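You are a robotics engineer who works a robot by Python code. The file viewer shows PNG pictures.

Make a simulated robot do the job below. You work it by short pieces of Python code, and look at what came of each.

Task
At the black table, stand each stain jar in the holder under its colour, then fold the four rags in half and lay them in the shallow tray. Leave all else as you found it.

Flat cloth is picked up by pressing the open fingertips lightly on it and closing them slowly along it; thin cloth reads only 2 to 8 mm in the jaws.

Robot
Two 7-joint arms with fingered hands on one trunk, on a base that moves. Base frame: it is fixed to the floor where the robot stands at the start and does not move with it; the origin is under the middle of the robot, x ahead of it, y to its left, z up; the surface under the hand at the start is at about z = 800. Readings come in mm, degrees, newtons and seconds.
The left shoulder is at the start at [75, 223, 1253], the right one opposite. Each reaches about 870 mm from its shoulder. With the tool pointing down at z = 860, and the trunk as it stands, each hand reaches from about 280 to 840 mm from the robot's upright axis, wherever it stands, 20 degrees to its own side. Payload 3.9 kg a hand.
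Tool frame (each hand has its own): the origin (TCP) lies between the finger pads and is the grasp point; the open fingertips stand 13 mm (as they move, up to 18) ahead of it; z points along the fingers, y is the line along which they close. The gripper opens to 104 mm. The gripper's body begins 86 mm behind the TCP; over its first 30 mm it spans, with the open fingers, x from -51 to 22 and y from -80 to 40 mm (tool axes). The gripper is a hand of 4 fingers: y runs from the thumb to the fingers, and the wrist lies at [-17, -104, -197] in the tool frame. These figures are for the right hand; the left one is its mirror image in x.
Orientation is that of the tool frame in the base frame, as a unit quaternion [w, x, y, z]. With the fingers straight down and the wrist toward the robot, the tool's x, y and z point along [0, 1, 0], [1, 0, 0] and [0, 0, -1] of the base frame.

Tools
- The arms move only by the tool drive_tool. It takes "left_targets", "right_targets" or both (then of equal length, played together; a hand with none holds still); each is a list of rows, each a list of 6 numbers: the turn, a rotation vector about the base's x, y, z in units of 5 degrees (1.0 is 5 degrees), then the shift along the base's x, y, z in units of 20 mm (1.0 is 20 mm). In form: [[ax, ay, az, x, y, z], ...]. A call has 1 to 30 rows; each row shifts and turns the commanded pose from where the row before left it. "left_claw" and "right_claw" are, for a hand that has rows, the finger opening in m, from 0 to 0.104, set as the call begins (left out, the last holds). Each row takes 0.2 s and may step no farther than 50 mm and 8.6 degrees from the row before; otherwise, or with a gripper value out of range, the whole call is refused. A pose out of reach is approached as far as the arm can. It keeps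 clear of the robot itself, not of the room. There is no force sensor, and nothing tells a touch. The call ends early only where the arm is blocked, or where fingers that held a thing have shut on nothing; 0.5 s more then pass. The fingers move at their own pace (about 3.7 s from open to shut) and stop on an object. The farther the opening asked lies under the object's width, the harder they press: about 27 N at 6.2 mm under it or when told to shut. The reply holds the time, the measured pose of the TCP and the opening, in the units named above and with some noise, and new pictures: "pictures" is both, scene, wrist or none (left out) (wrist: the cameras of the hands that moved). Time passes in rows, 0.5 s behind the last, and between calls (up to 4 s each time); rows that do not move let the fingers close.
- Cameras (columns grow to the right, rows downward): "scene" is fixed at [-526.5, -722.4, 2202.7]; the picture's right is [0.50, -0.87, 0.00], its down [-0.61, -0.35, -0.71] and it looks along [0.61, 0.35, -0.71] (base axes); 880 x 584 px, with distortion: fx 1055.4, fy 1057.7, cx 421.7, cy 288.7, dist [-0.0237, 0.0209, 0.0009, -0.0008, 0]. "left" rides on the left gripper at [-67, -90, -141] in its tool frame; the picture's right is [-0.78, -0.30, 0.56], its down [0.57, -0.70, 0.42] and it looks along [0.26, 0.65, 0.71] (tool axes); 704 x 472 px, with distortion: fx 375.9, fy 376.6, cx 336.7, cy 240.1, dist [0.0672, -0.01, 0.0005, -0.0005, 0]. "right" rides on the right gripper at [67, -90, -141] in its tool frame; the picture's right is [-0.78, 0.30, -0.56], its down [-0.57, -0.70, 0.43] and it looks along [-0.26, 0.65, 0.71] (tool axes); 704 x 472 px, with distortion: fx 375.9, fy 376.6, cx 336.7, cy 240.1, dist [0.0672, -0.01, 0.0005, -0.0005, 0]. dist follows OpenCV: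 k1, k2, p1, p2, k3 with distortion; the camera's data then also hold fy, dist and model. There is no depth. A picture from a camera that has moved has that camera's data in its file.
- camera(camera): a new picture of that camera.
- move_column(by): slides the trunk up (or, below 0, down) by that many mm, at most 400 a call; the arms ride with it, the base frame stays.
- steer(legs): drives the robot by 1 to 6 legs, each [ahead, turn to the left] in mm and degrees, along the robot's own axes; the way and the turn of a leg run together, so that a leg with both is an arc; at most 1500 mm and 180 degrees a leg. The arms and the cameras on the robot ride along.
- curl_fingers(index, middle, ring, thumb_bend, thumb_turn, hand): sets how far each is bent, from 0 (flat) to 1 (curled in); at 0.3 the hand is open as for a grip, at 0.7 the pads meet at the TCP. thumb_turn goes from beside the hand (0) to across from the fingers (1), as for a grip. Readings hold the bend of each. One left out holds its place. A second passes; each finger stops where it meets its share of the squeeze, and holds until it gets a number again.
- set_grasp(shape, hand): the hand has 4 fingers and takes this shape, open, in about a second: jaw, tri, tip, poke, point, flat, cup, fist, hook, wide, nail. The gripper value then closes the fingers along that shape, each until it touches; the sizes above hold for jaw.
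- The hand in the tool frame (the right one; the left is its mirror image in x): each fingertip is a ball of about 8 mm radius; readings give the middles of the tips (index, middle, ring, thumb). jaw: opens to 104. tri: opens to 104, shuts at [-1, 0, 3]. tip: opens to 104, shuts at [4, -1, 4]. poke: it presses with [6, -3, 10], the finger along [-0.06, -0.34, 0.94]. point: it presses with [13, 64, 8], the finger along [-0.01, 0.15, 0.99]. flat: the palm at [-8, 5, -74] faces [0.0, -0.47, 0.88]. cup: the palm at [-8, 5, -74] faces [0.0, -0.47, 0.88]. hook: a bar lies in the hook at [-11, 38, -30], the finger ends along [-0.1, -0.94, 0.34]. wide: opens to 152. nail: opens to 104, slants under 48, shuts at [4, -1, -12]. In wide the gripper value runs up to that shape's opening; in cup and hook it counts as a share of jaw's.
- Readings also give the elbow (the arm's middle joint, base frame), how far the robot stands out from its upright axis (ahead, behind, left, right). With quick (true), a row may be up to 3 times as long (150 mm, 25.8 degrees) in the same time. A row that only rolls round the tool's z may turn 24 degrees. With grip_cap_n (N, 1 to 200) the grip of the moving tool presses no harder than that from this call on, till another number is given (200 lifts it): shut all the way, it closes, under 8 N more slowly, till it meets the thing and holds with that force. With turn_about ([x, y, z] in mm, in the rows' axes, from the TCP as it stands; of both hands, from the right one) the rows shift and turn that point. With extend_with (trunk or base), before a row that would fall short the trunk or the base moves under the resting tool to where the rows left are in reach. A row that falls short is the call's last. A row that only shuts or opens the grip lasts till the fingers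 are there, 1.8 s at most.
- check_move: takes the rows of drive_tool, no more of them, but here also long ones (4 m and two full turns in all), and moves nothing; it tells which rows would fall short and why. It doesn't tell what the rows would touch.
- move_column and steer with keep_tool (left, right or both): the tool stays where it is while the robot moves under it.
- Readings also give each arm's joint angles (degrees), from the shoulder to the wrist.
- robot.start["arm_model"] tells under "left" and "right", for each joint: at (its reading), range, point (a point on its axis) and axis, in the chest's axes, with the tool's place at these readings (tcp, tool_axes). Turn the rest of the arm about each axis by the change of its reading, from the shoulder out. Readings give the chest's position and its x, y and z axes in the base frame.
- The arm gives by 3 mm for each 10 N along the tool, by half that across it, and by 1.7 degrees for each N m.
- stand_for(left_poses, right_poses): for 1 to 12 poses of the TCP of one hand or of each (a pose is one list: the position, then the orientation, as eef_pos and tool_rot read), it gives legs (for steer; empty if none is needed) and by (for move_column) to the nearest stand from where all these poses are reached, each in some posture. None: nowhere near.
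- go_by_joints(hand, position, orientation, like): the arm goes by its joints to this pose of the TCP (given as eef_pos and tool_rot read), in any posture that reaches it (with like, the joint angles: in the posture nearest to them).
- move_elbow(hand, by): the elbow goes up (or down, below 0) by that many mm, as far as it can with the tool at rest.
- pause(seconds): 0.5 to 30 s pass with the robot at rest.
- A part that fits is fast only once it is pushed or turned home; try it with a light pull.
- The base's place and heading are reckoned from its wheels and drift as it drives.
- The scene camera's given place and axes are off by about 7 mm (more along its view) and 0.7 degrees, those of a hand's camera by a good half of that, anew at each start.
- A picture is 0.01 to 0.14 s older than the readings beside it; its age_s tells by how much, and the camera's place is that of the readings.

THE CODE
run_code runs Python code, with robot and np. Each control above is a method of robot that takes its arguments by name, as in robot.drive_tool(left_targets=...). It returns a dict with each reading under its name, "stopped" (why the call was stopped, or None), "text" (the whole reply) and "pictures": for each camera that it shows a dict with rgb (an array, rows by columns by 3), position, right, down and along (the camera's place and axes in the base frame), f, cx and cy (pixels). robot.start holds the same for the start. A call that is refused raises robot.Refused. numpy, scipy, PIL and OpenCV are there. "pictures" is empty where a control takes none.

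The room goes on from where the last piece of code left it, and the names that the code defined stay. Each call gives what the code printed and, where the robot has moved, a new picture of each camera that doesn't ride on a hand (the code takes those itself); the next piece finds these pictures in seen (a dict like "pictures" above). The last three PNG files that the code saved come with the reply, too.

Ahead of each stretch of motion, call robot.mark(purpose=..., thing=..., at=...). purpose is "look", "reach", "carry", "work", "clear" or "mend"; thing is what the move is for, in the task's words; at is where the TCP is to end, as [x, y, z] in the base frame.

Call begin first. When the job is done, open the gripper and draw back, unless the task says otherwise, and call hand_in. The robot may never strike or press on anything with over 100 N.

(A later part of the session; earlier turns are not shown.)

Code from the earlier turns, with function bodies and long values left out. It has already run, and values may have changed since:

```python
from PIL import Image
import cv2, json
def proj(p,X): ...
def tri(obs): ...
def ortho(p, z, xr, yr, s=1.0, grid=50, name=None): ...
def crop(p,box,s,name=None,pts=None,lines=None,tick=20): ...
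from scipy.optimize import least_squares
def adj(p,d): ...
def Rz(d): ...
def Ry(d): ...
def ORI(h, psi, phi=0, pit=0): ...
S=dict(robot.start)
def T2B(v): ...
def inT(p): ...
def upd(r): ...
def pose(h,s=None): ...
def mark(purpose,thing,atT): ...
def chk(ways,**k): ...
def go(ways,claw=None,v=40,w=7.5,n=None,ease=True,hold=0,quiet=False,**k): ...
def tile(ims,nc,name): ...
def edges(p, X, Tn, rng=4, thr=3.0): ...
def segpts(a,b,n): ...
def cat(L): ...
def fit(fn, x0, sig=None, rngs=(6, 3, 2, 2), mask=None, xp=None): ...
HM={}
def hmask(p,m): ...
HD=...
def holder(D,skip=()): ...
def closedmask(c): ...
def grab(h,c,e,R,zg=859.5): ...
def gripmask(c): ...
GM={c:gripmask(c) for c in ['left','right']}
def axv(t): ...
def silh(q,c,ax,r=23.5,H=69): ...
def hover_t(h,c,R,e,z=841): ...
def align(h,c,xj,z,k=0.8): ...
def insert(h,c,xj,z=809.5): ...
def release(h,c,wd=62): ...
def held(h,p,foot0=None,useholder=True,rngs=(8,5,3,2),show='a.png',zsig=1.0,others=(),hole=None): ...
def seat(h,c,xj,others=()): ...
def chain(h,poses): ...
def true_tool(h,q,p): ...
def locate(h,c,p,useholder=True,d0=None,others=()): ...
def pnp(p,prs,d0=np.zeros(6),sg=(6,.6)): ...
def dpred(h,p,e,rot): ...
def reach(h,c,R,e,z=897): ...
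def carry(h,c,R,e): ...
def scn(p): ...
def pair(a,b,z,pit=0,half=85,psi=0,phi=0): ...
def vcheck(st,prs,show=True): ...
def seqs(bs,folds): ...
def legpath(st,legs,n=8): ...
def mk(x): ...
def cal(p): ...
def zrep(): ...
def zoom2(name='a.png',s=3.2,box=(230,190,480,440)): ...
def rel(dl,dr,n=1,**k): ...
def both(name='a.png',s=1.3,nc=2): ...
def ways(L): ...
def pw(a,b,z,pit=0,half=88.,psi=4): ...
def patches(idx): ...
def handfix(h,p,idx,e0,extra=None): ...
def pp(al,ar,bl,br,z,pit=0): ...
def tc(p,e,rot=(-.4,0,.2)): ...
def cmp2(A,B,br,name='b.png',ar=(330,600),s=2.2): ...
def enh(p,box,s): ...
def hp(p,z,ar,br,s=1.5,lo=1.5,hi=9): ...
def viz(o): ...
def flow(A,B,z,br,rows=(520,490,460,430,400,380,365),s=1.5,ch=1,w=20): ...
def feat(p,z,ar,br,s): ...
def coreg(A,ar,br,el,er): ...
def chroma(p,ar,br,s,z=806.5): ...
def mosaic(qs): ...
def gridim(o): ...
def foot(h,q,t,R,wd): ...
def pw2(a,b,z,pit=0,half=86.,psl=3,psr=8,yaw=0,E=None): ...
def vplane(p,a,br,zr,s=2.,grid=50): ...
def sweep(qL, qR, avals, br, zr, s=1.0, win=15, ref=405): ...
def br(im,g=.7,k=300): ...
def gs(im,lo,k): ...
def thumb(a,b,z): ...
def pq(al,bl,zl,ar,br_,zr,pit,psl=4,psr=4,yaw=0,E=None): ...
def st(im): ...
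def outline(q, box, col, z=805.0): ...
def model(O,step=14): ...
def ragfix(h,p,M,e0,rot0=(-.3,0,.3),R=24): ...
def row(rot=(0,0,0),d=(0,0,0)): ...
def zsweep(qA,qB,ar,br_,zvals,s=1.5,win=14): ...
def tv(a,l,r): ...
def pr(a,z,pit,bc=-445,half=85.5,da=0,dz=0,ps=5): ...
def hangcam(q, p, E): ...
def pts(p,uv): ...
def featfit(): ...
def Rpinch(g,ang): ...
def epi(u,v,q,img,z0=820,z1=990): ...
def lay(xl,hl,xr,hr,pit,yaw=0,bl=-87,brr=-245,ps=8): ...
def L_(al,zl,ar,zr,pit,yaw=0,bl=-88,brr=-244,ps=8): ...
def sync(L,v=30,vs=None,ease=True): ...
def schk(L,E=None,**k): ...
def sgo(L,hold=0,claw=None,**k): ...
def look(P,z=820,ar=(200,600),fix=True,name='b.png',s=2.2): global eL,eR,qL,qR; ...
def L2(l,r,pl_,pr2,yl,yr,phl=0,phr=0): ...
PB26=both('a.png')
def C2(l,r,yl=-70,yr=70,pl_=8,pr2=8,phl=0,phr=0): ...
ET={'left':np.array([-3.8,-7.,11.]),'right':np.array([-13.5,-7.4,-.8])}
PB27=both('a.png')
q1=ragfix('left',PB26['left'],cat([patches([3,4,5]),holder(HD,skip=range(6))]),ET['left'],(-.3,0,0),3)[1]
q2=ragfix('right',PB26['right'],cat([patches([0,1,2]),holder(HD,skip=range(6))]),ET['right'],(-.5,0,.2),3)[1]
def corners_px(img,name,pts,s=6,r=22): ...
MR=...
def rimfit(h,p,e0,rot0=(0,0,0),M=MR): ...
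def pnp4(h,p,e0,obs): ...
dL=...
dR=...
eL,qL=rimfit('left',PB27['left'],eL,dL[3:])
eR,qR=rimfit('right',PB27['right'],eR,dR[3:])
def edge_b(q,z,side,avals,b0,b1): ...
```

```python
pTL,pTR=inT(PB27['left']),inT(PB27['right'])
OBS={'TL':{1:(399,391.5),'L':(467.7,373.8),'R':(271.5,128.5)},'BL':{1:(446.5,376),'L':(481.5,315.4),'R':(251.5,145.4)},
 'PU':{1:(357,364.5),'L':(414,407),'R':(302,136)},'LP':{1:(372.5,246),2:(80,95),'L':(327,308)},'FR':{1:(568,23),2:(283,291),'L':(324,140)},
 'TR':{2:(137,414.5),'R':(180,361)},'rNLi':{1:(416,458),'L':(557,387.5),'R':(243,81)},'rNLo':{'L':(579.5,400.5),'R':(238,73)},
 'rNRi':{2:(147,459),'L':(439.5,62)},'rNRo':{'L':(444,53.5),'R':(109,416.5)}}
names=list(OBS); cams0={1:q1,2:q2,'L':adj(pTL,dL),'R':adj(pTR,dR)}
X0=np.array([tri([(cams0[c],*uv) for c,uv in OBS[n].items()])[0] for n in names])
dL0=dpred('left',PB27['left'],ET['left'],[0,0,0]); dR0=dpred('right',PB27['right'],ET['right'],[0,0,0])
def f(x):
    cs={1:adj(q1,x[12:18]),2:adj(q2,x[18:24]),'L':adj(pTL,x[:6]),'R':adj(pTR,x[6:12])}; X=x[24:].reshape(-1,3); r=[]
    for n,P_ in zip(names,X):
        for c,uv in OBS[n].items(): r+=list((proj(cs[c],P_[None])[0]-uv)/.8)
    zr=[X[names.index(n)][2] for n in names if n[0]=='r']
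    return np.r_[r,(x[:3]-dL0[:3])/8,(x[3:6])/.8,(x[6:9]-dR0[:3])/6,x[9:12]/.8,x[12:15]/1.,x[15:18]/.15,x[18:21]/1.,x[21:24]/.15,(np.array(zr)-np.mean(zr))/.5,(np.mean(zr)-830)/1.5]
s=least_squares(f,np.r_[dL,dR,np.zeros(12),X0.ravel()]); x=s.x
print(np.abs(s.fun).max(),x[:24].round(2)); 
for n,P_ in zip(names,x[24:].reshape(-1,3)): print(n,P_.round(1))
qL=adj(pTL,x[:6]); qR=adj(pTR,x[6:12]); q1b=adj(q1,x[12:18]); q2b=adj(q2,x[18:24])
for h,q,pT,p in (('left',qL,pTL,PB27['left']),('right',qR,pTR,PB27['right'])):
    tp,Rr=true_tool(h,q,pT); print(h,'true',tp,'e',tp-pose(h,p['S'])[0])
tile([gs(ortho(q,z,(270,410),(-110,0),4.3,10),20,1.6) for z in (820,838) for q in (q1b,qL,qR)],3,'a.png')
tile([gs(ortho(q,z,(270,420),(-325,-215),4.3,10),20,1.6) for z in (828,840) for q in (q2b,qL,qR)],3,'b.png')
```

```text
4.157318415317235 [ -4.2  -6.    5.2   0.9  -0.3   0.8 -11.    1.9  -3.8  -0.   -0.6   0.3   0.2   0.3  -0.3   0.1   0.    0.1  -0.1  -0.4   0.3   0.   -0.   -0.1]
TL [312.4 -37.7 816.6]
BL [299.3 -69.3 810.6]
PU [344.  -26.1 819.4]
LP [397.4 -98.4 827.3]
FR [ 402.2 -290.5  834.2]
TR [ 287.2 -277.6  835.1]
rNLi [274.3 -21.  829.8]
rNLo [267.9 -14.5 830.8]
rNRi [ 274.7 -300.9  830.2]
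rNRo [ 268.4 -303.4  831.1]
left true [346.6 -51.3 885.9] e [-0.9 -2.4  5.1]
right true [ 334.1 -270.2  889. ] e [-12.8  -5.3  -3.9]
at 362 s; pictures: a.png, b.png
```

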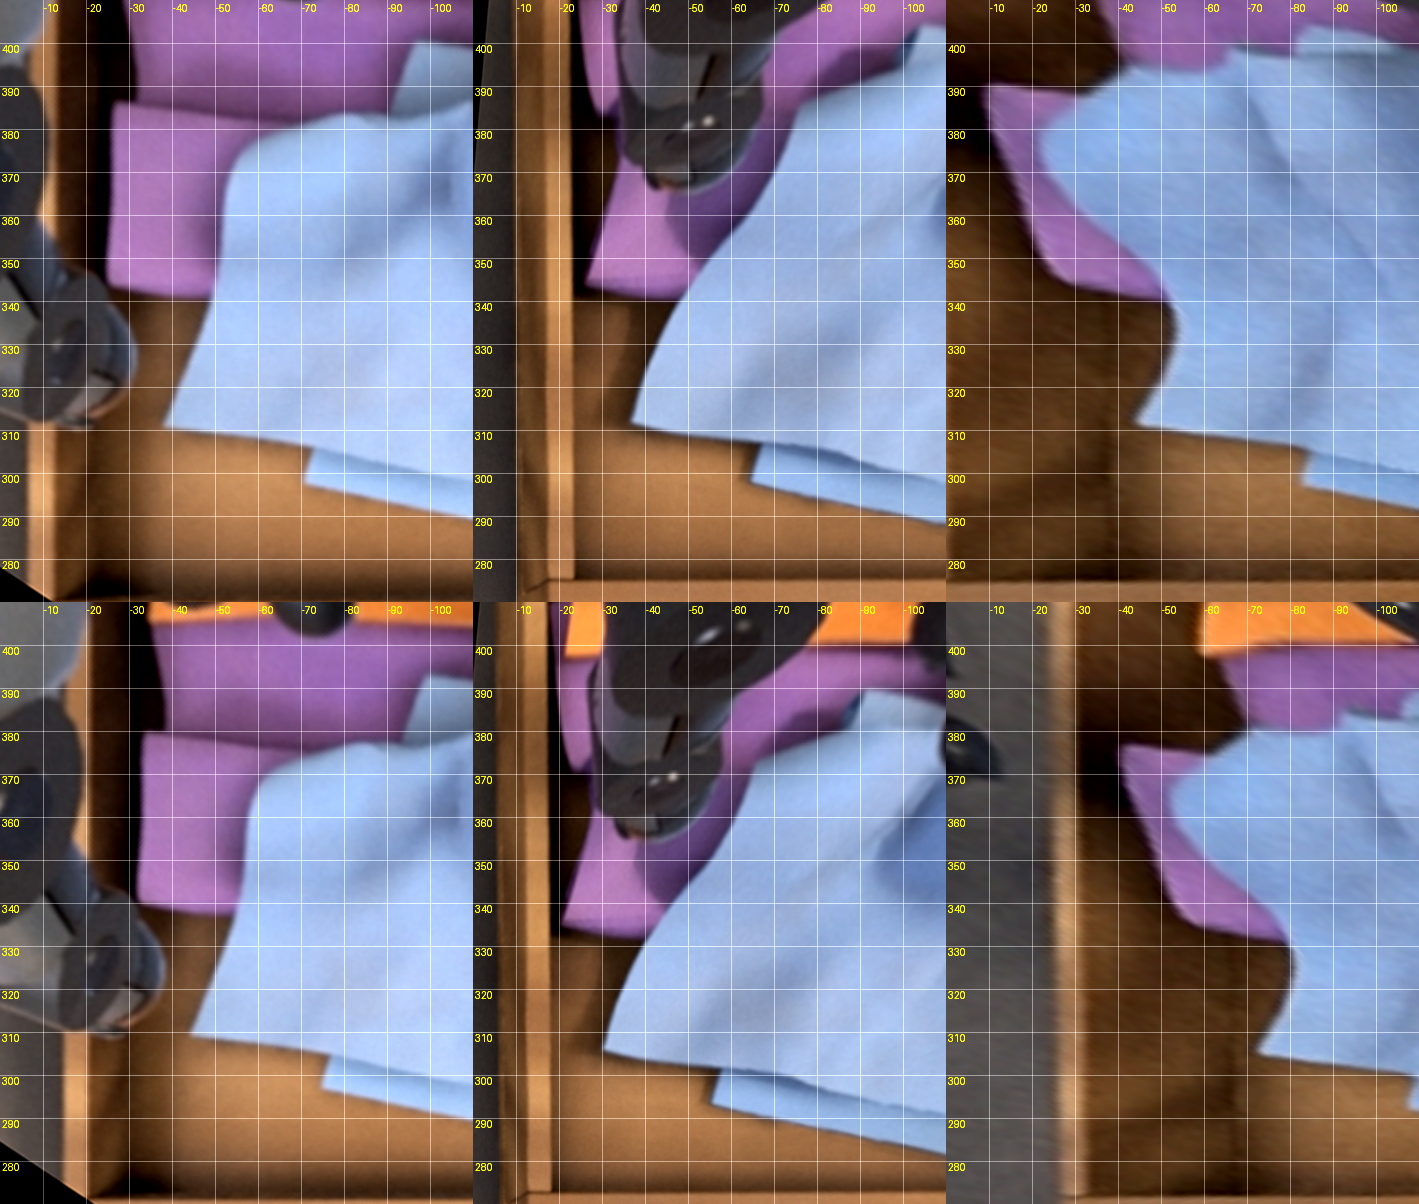

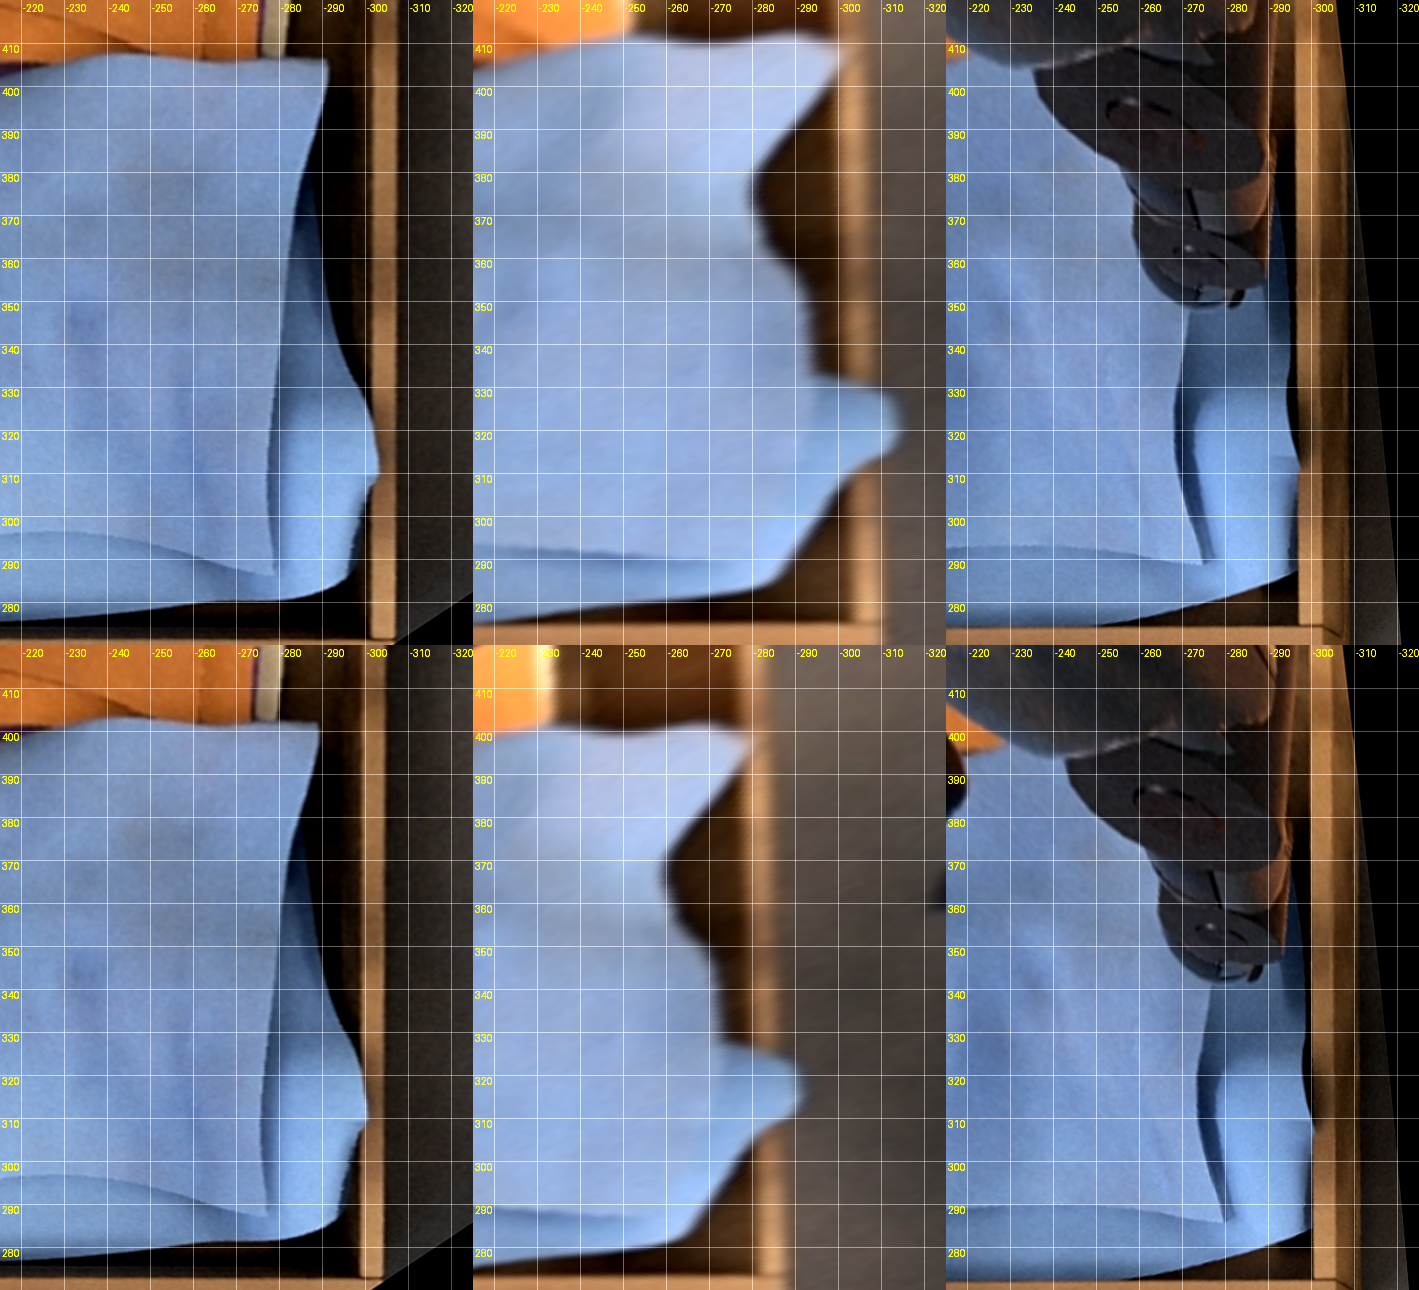

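```python
print(s.fun[:len(s.fun)-23].round(1))
EF=np.array([-2.5,-1.,5.5])
Rf=Rz(-78)@Ry(20)@ORI('left',0,-26)
ix=np.array([-9.5,31,4.3]); md=np.array([10.7,31.5,4.2]); th=np.array([0.3,-32,3.])
tip=np.array([296,-82,817.5])
Tf=tip-Rf@ix
for nm,x_ in [('TCP',[0,0,0]),('index',ix),('middle',md),('thumb',th),('cam',[-67,-90,-141]),('wrist',[17,-104,-197]),('idx knuckle',[-11,60,-40])]: print(nm,(Tf+Rf@np.array(x_)).round())
XR=L2((0,0,0),(335,-330,985),0,-10,0,40)['right']
W={'left':[(Tf-EF+[0,0,20],Rf),(Tf-EF,Rf),(Tf-EF+[6,32,0],Rf),(Tf-EF+[4,36,60],Rf)]}
tr=chk(W,v=14)
tr=chk({'right':[XR]},v=25)
```

```text
[-0.2 -2.5  1.1  0.2 -0.1 -2.  -1.3 -2.5  1.3 -0.3 -1.1 -1.7  1.6  0.1 -0.7  0.6  0.3 -0.4  1.2 -0.2  0.2 -0.9  0.1  0.3 -0.7  0.5 -0.2  1.8 -1.6 -0.1  0.3 -0.  -0.2 -0.2 -0.3  4.2 -1.6 -0.7  0.4  2.2  0.4  0.   0.5
  1.2 -0.2 -0.4 -0.3 -0.9  1.4  1.3  0.2  0.4  0.1  0.1 -0.6  1.1 -0.4  1. ]
TCP [297. -55. 836.]
index [296. -82. 818.]
middle [314. -82. 826.]
thumb [292. -24. 844.]
cam [167. -30. 958.]
wrist [ 220.  -36. 1045.]
idx knuckle [ 284. -126.  844.]
15 rows: every row is in reach
left fingertips at the last pose, as now bent (base frame): [[294.0, 80.0, 874.0], [310.0, 88.0, 882.0], [297.0, 93.0, 950.0], [271.0, 126.0, 897.0]]
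7 rows: every row is in reach
right fingertips at the last pose, as now bent (base frame): [[451.0, -133.0, 977.0], [468.0, -143.0, 977.0], [475.0, -172.0, 1040.0], [435.0, -185.0, 988.0]]
at 362 s; pictures: scene
```

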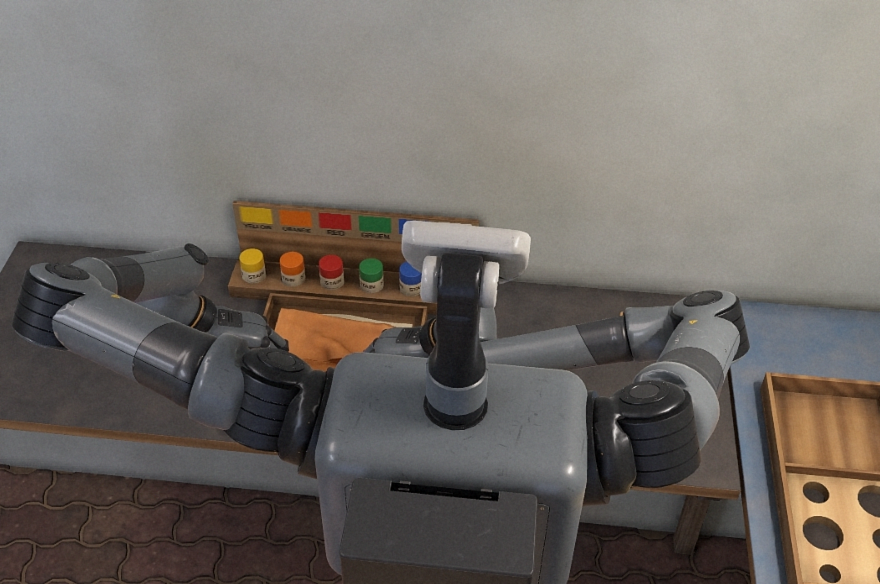

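```python
mark('mend','blue rag, draw the bottom corner under the top one',Tf)
go({'left':[(Tf-EF+[4,0,19],Rf)]},claw={'left':48},v=16,w=7,quiet=True); zrep()
PB28=both('a.png')
qL=tc(PB28['left'],EF,(0.5,-.5,.6))
tile([gs(ortho(qL,811,(250,400),(-170,10),5,10),10,1.5),gs(ortho(qL,830,(250,400),(-170,10),5,10),10,1.5)],2,'b.png')
```

```text
left [303.2 -53.7 849.2] 46.8 [[-10.2, 30.6, 4.4], [11.1, 31.5, 4.0], [0.2, -31.9, 3.3]] [ 35.4  -0.6 -80.2]
right [ 347.  -265.1  892.7] 35.0 [[8.9, 26.8, 3.7], [-11.3, 26.0, 4.1], [-0.8, -26.9, 2.3]] [ 5.5 -7.  74.8]
at 364 s; pictures: scene, a.png, b.png
```

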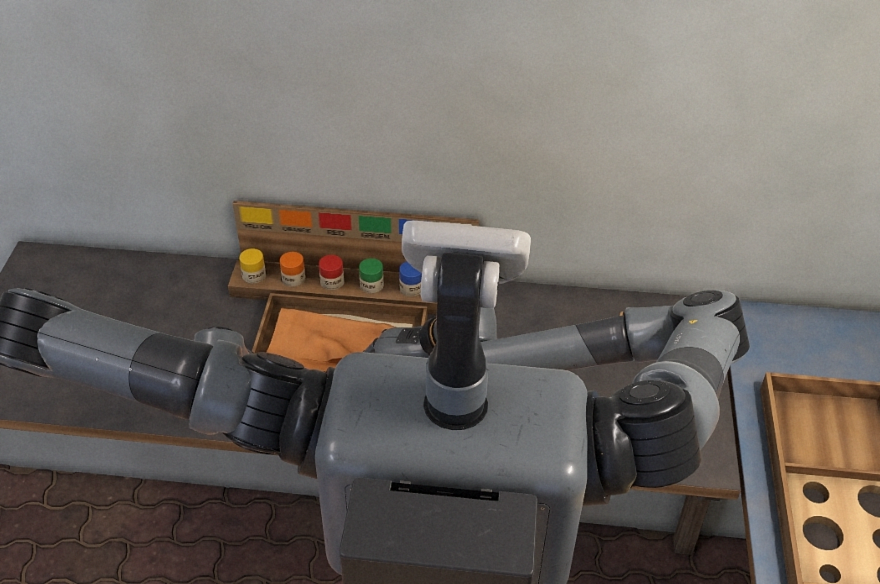

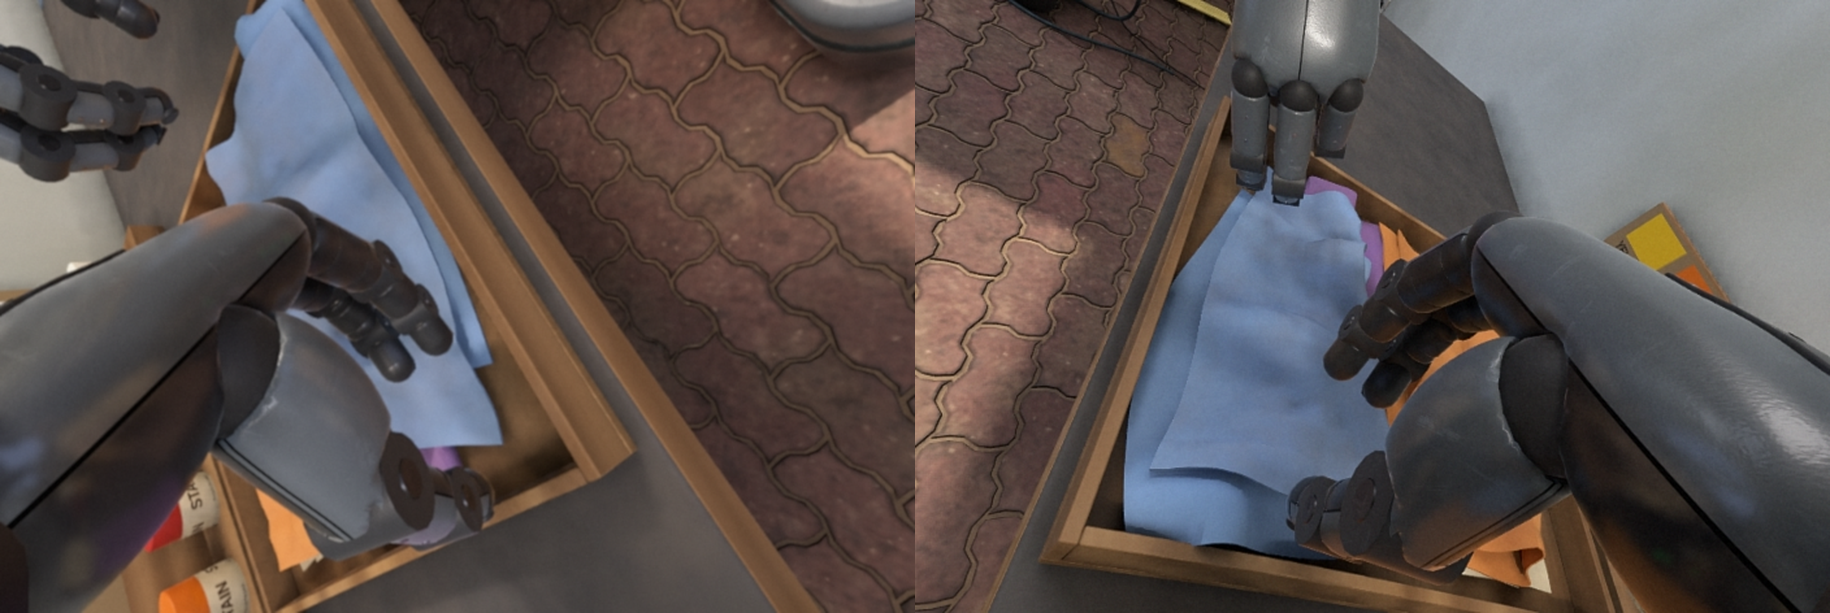

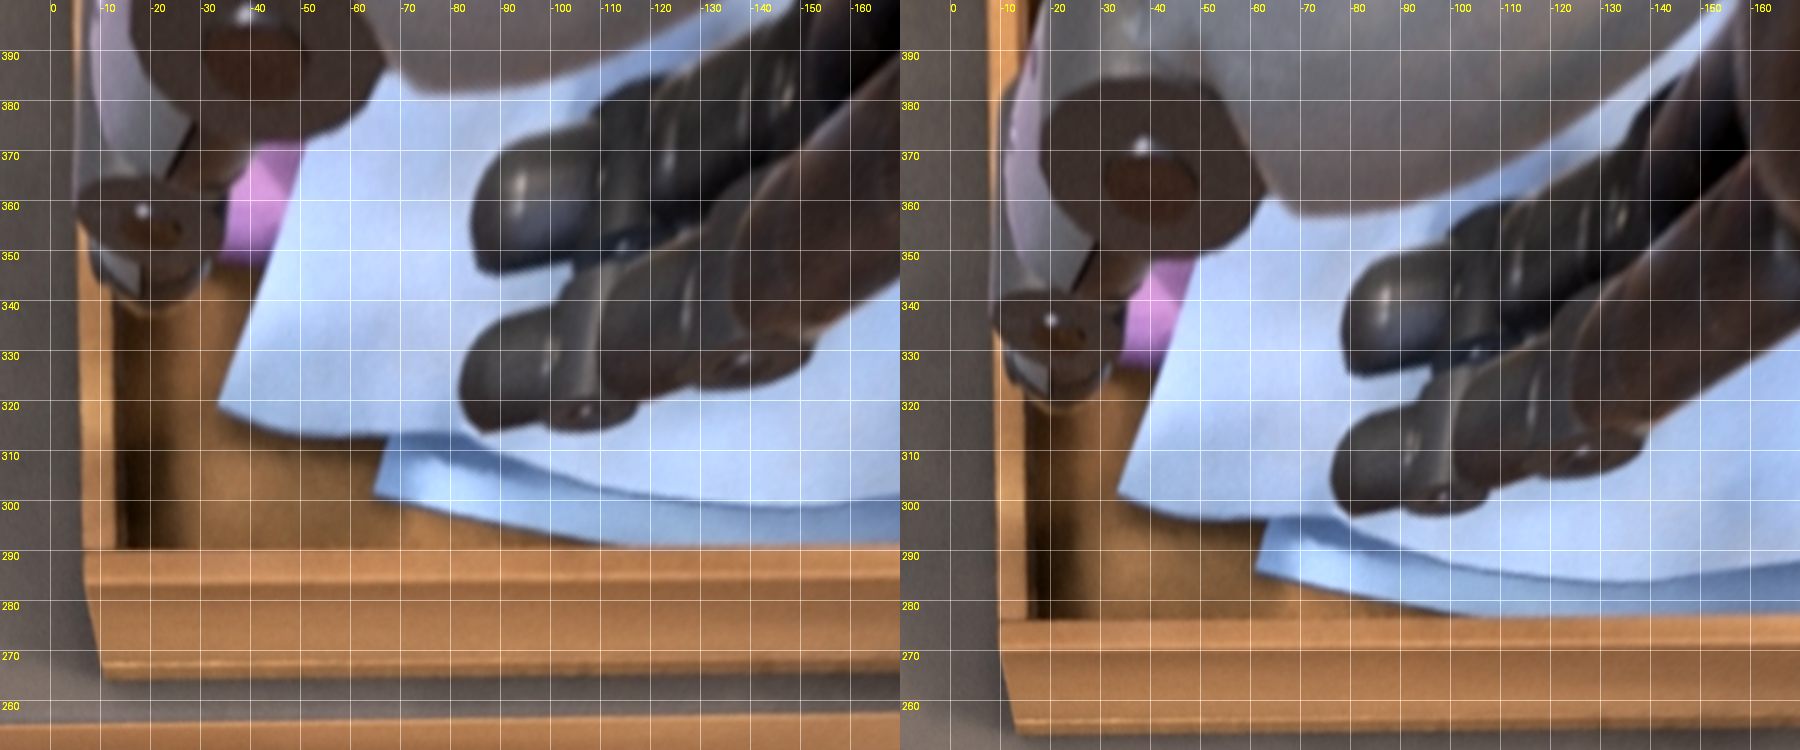

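```python
eF,qL,dF=pnp4('left',PB28['left'],EF,[([312.4,-37.7,816.6],(385.5,341.5)),([299.3,-69.3,810.6],(378.5,280)),([273.5,-19.5,830],(443,358.5)),([267.5,-13.5,830.3],(464.6,364.6)),([402.2,-290.5,834.2],(158,118))])
p_,R_=pose('left'); ixr=np.array(S['left_fingertips'][0]); tipT=p_+eF+R_@ixr; print('index',tipT,'middle',p_+eF+R_@np.array(S['left_fingertips'][1]),'thumb',p_+eF+R_@np.array(S['left_fingertips'][3]))
qR2=adj(inT(PB28['right']),x[6:12])
print(proj(qR2,np.array([tipT,p_+eF+R_@np.array(S['left_fingertips'][1])])), proj(qL,tipT[None]))
tile([gs(crop(PB28['right'],(225,90,315,175),8),10,2.0),gs(ortho(qL,810,(270,330),(-130,-20),8,10),10,1.5)],2,'a.png')
```

```text
left [-6.3 -4.6  7.3  0.1  0.3 -0.1] [-0.1  0.7 -0.  -0.9  1.9 -1.3 -1.7  1.3 -0.   0.1] e [-6.  -4.9  7.5]
index [295.6 -85.3 838.2] middle [315.1 -85.4 846.9] thumb [292.3 -28.1 865.1]
[[259.1 129.8]
 [285.7 135.2]] [[336.1 259.3]]
at 364 s; pictures: a.png
```

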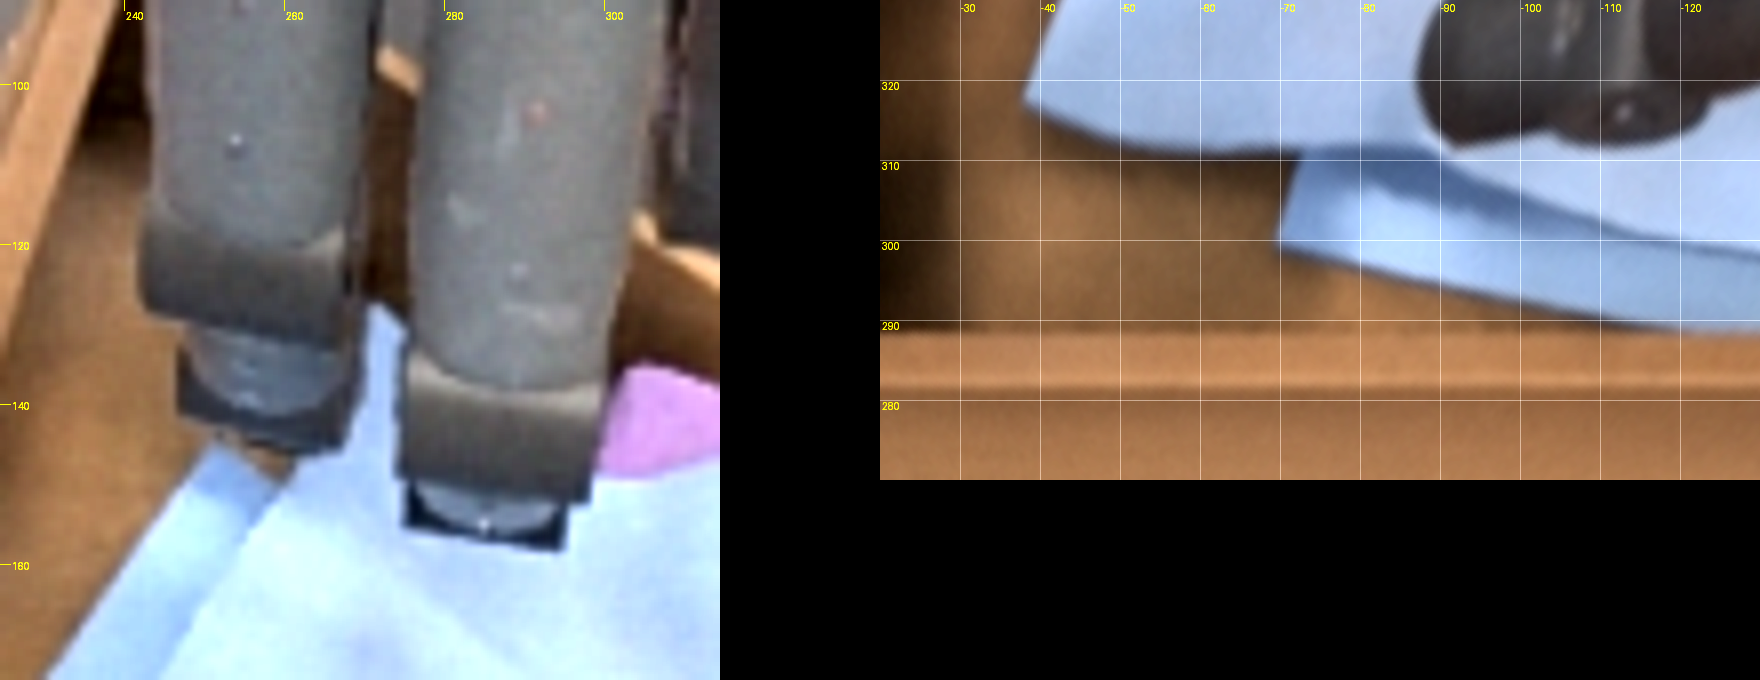

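```python
def tipto(t): return np.array(t,float)-eF-Rf@ixr
T_=tipto([303,-84,819.5])
go({'left':[(tipto([293.5,-85,827]),Rf),(tipto([296,-85,821.5]),Rf),(T_,Rf)]},v=8,quiet=True); zrep()
print('give',pose('left')[0]-T_)
PB29=both('a.png')
```

```text
left [310.9 -52.9 830.6] 46.3 [[-10.2, 30.6, 4.4], [11.1, 31.5, 4.0], [0.2, -31.9, 3.3]] [ 35.   -1.1 -80.1]
right [ 346.6 -265.1  892.9] 35.0 [[8.9, 26.8, 3.7], [-11.3, 26.0, 4.1], [-0.8, -26.9, 2.3]] [ 5.6 -7.1 74.8]
give [ 0.2 -0.6  0.3]
at 365 s; pictures: scene, a.png
```

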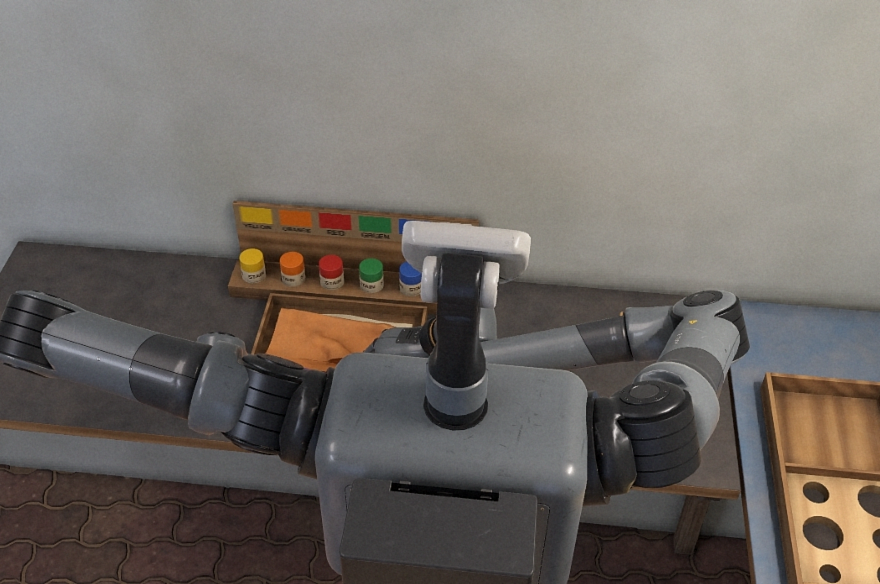

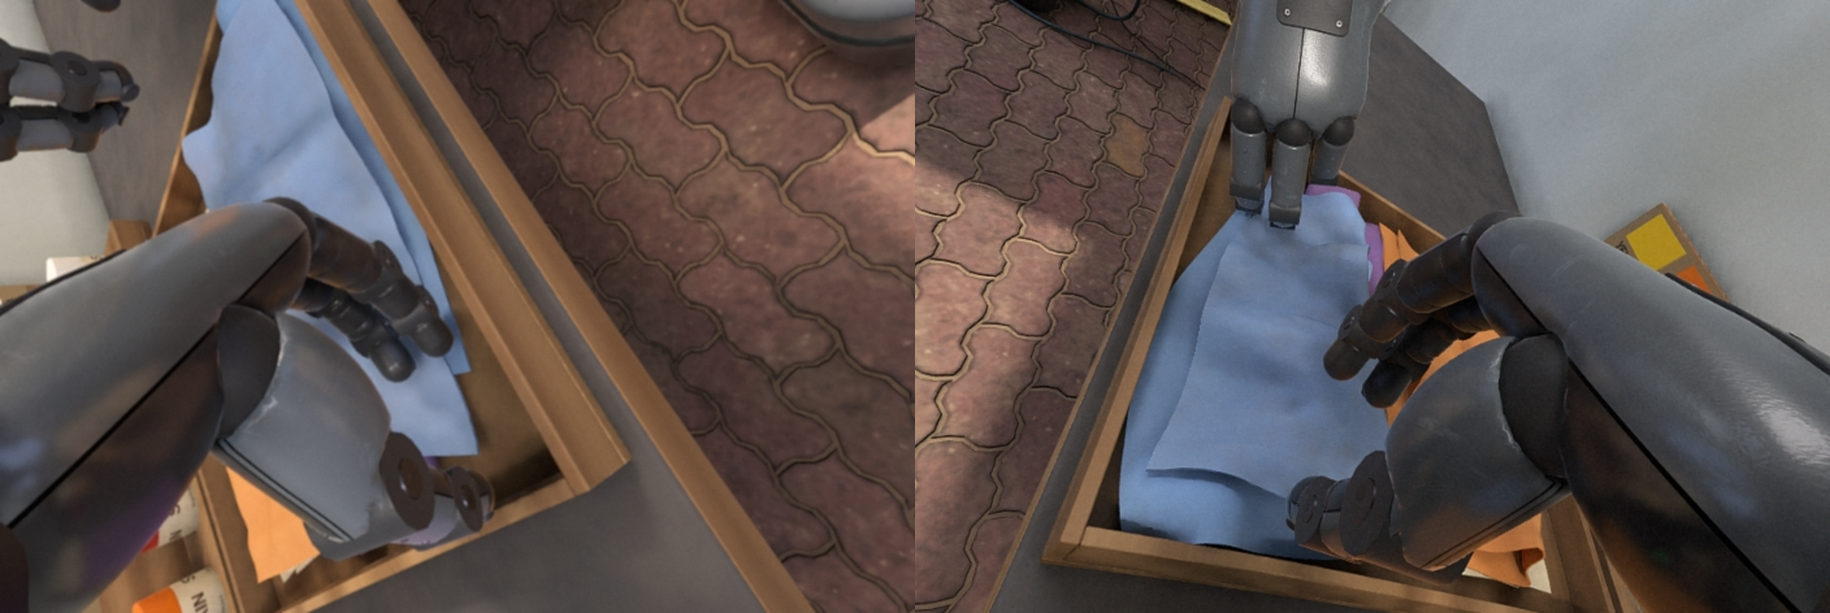

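```python
tile([gs(crop(X['right'],(130,100,400,440),2.6),10,1.8) for X in (PB28,PB29)],2,'a.png')
tile([gs(crop(X['left'],(270,190,450,380),4.6),10,1.8) for X in (PB28,PB29)],2,'b.png')
```

```text
at 365 s; pictures: a.png, b.png
```

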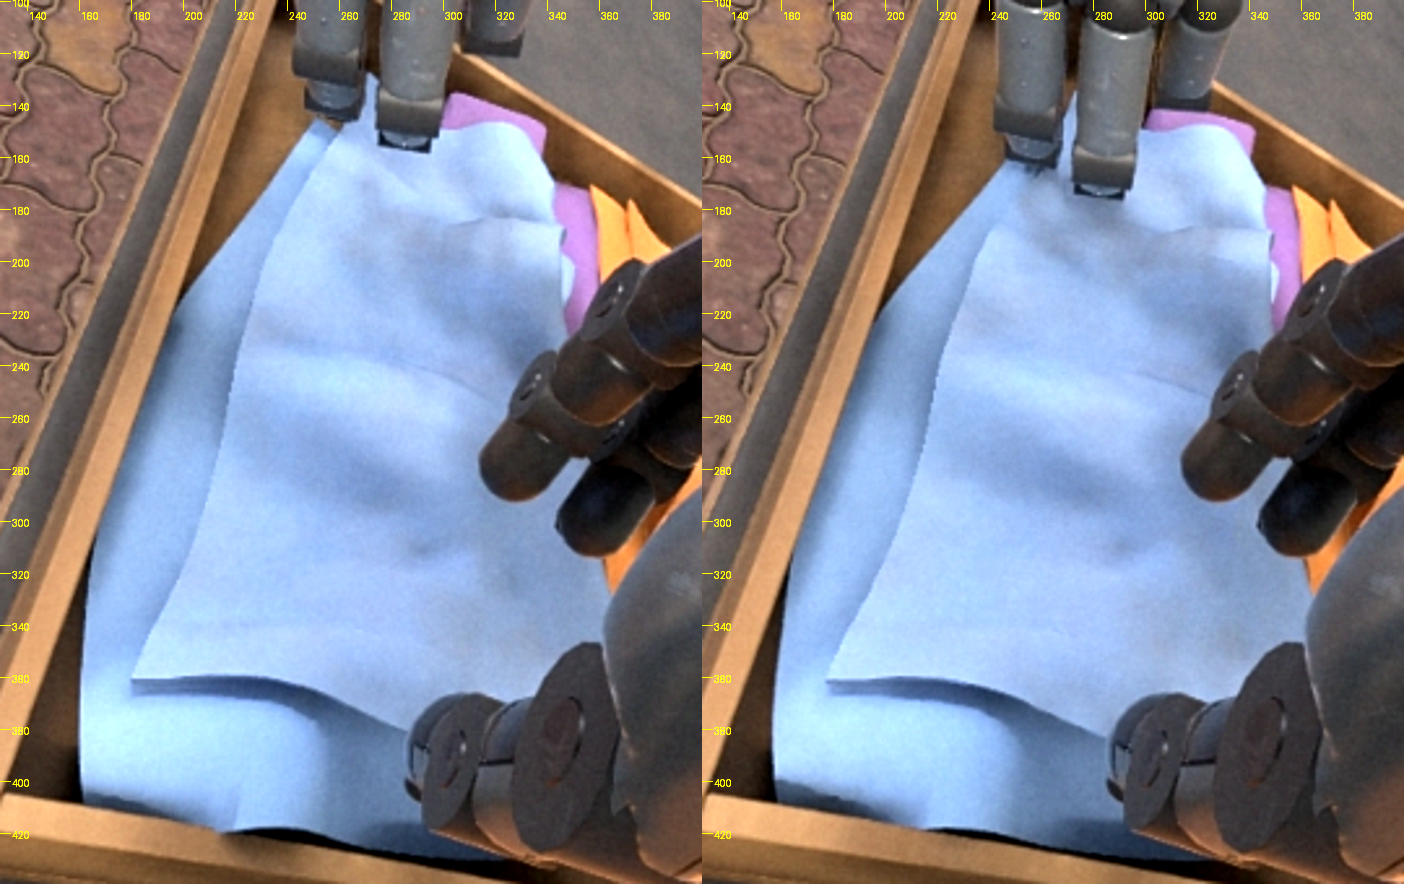

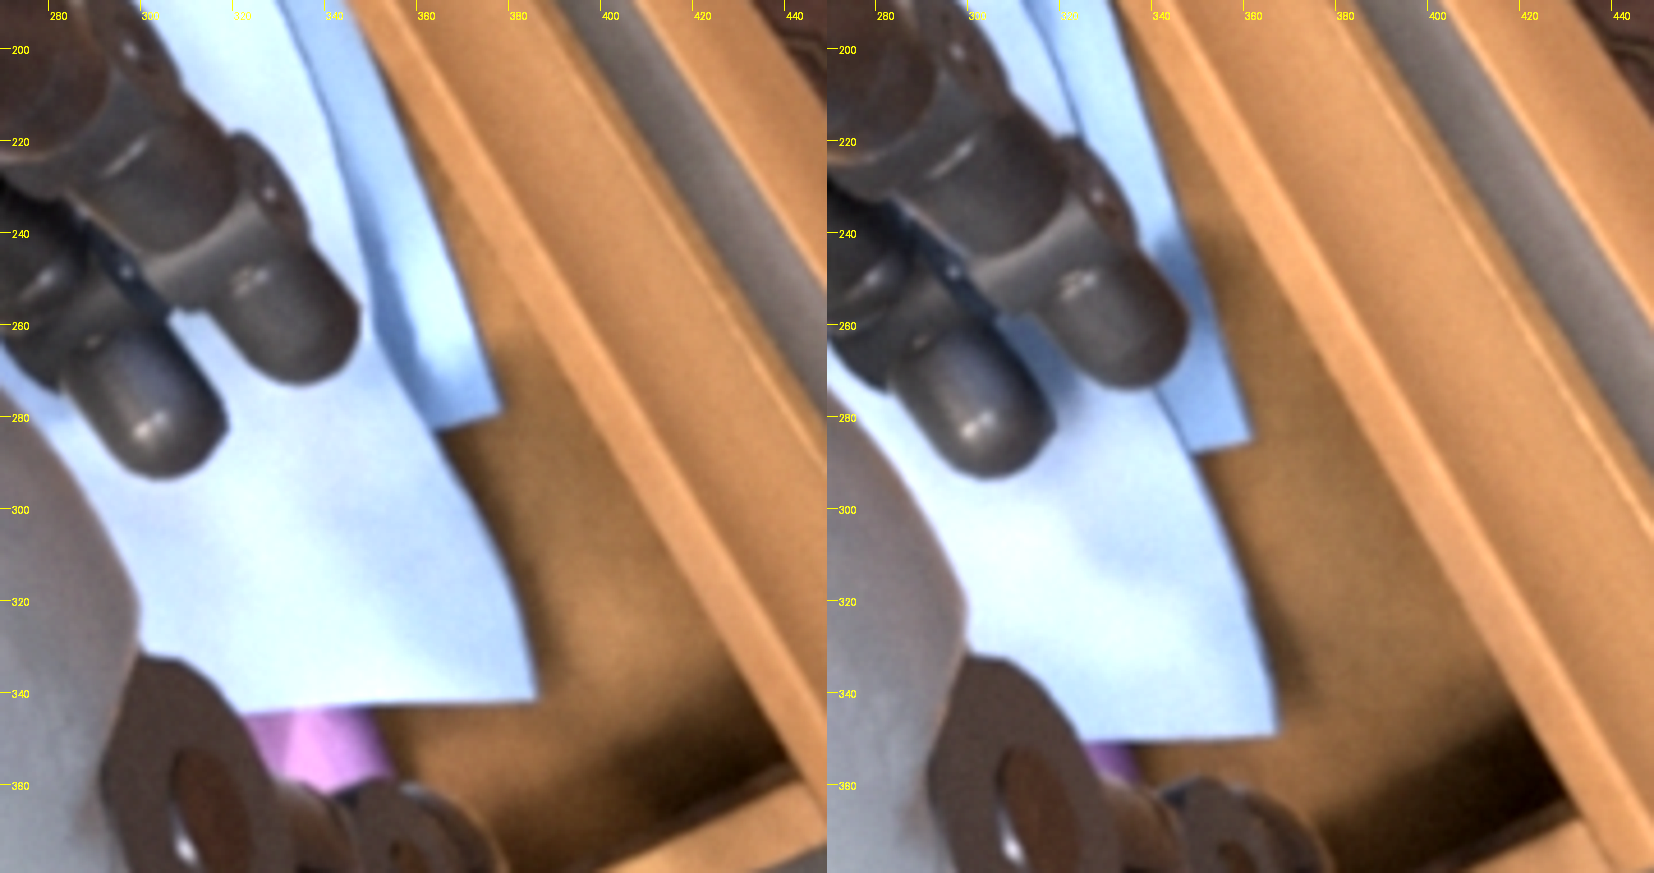

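```python
qL=tc(PB29['left'],eF,dF[3:])
p_,R_=pose('left'); tipT=p_+eF+R_@ixr; print(tipT)
im=gs(ortho(qL,810,(270,340),(-140,-20),10,10),10,1.5)
from PIL import ImageDraw
im=im if isinstance(im,Image.Image) else Image.fromarray(im)
d=ImageDraw.Draw(im); cx,cy=(-20-tipT[1])*10,(340-tipT[0])*10; d.ellipse([cx-6,cy-6,cx+6,cy+6],outline=(255,0,0),width=3)
im.save('a.png')
```

```text
[303.3 -84.7 819.9]
at 365 s; pictures: a.png
```

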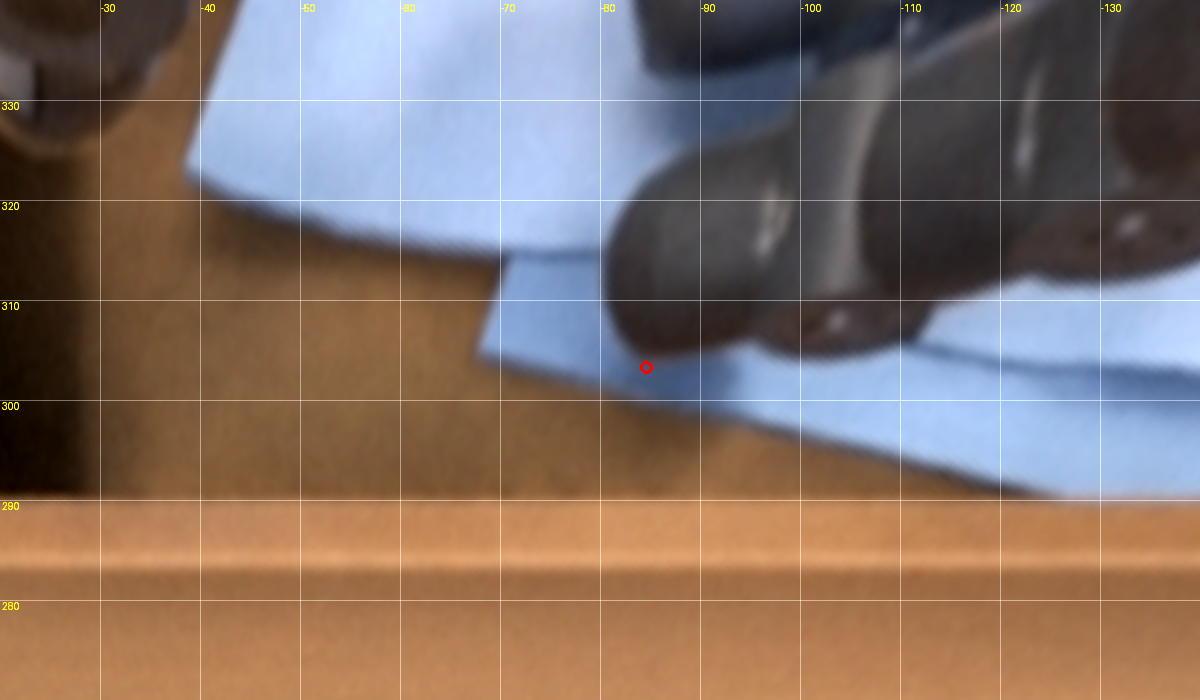

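```python
z_=pose('left')[0][2]
r=upd(robot.drive_tool(left_targets=[row(d=(2.5,0,-1.8)),row(d=(0.5,5,0)),row(d=(0.5,6,0))])); zrep(); print('give',pose('left')[0][2]-(T_[2]-1.8))
PB30=both('a.png')
def lk(P,name='b.png'):
    q=tc(P['left'],eF,dF[3:]); q2_=adj(inT(P['right']),x[6:12])
    tile([gs(ortho(q,811,(270,420),(-190,-10),5,10),10,1.5),gs(ortho(q2_,820,(260,450),(-320,0),3.2,50),10,1.5)],2,name)
lk(PB30)
```

```text
left [313.7 -44.5 831.2] 48.4 [[-9.9, 33.5, 4.1], [11.1, 31.5, 4.0], [0.2, -31.9, 3.3]] [ 34.5  -1.6 -80.2]
right [ 346.4 -265.6  892.9] 35.0 [[8.9, 26.8, 3.7], [-11.3, 26.0, 4.1], [-0.8, -26.9, 2.3]] [ 5.6 -7.1 74.8]
give 2.6508412083110215
at 366 s; pictures: scene, a.png
```

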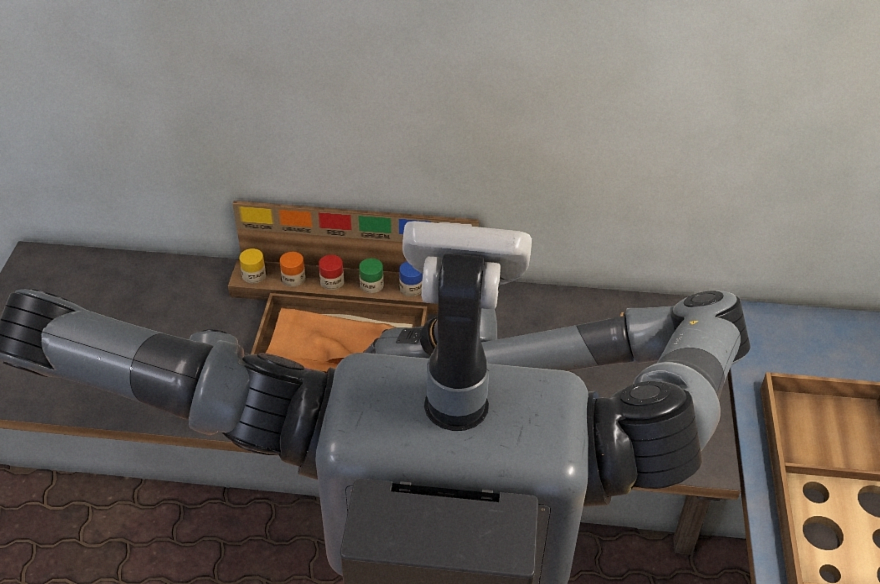

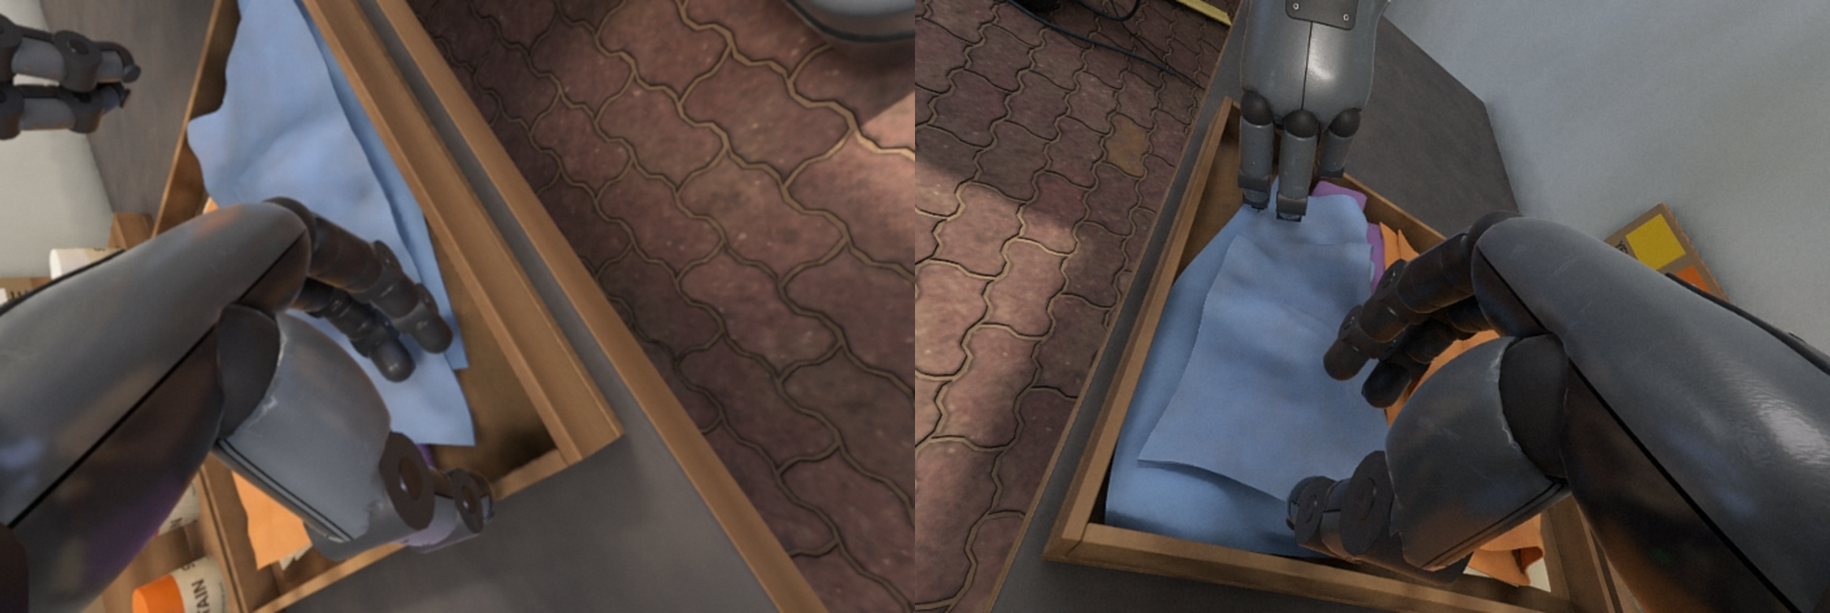

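```python
def lk(P,name='b.png'):
    q=tc(P['left'],eF,dF[3:]); q2_=adj(inT(P['right']),x[6:12])
    tile([gs(ortho(q,811,(270,420),(-190,-10),5,10),10,1.5),gs(ortho(q2_,820,(260,450),(-320,0),2.8,50),10,1.5)],2,name)
lk(PB29,'a.png'); lk(PB30,'b.png')
```

```text
at 366 s; pictures: a.png, b.png
```

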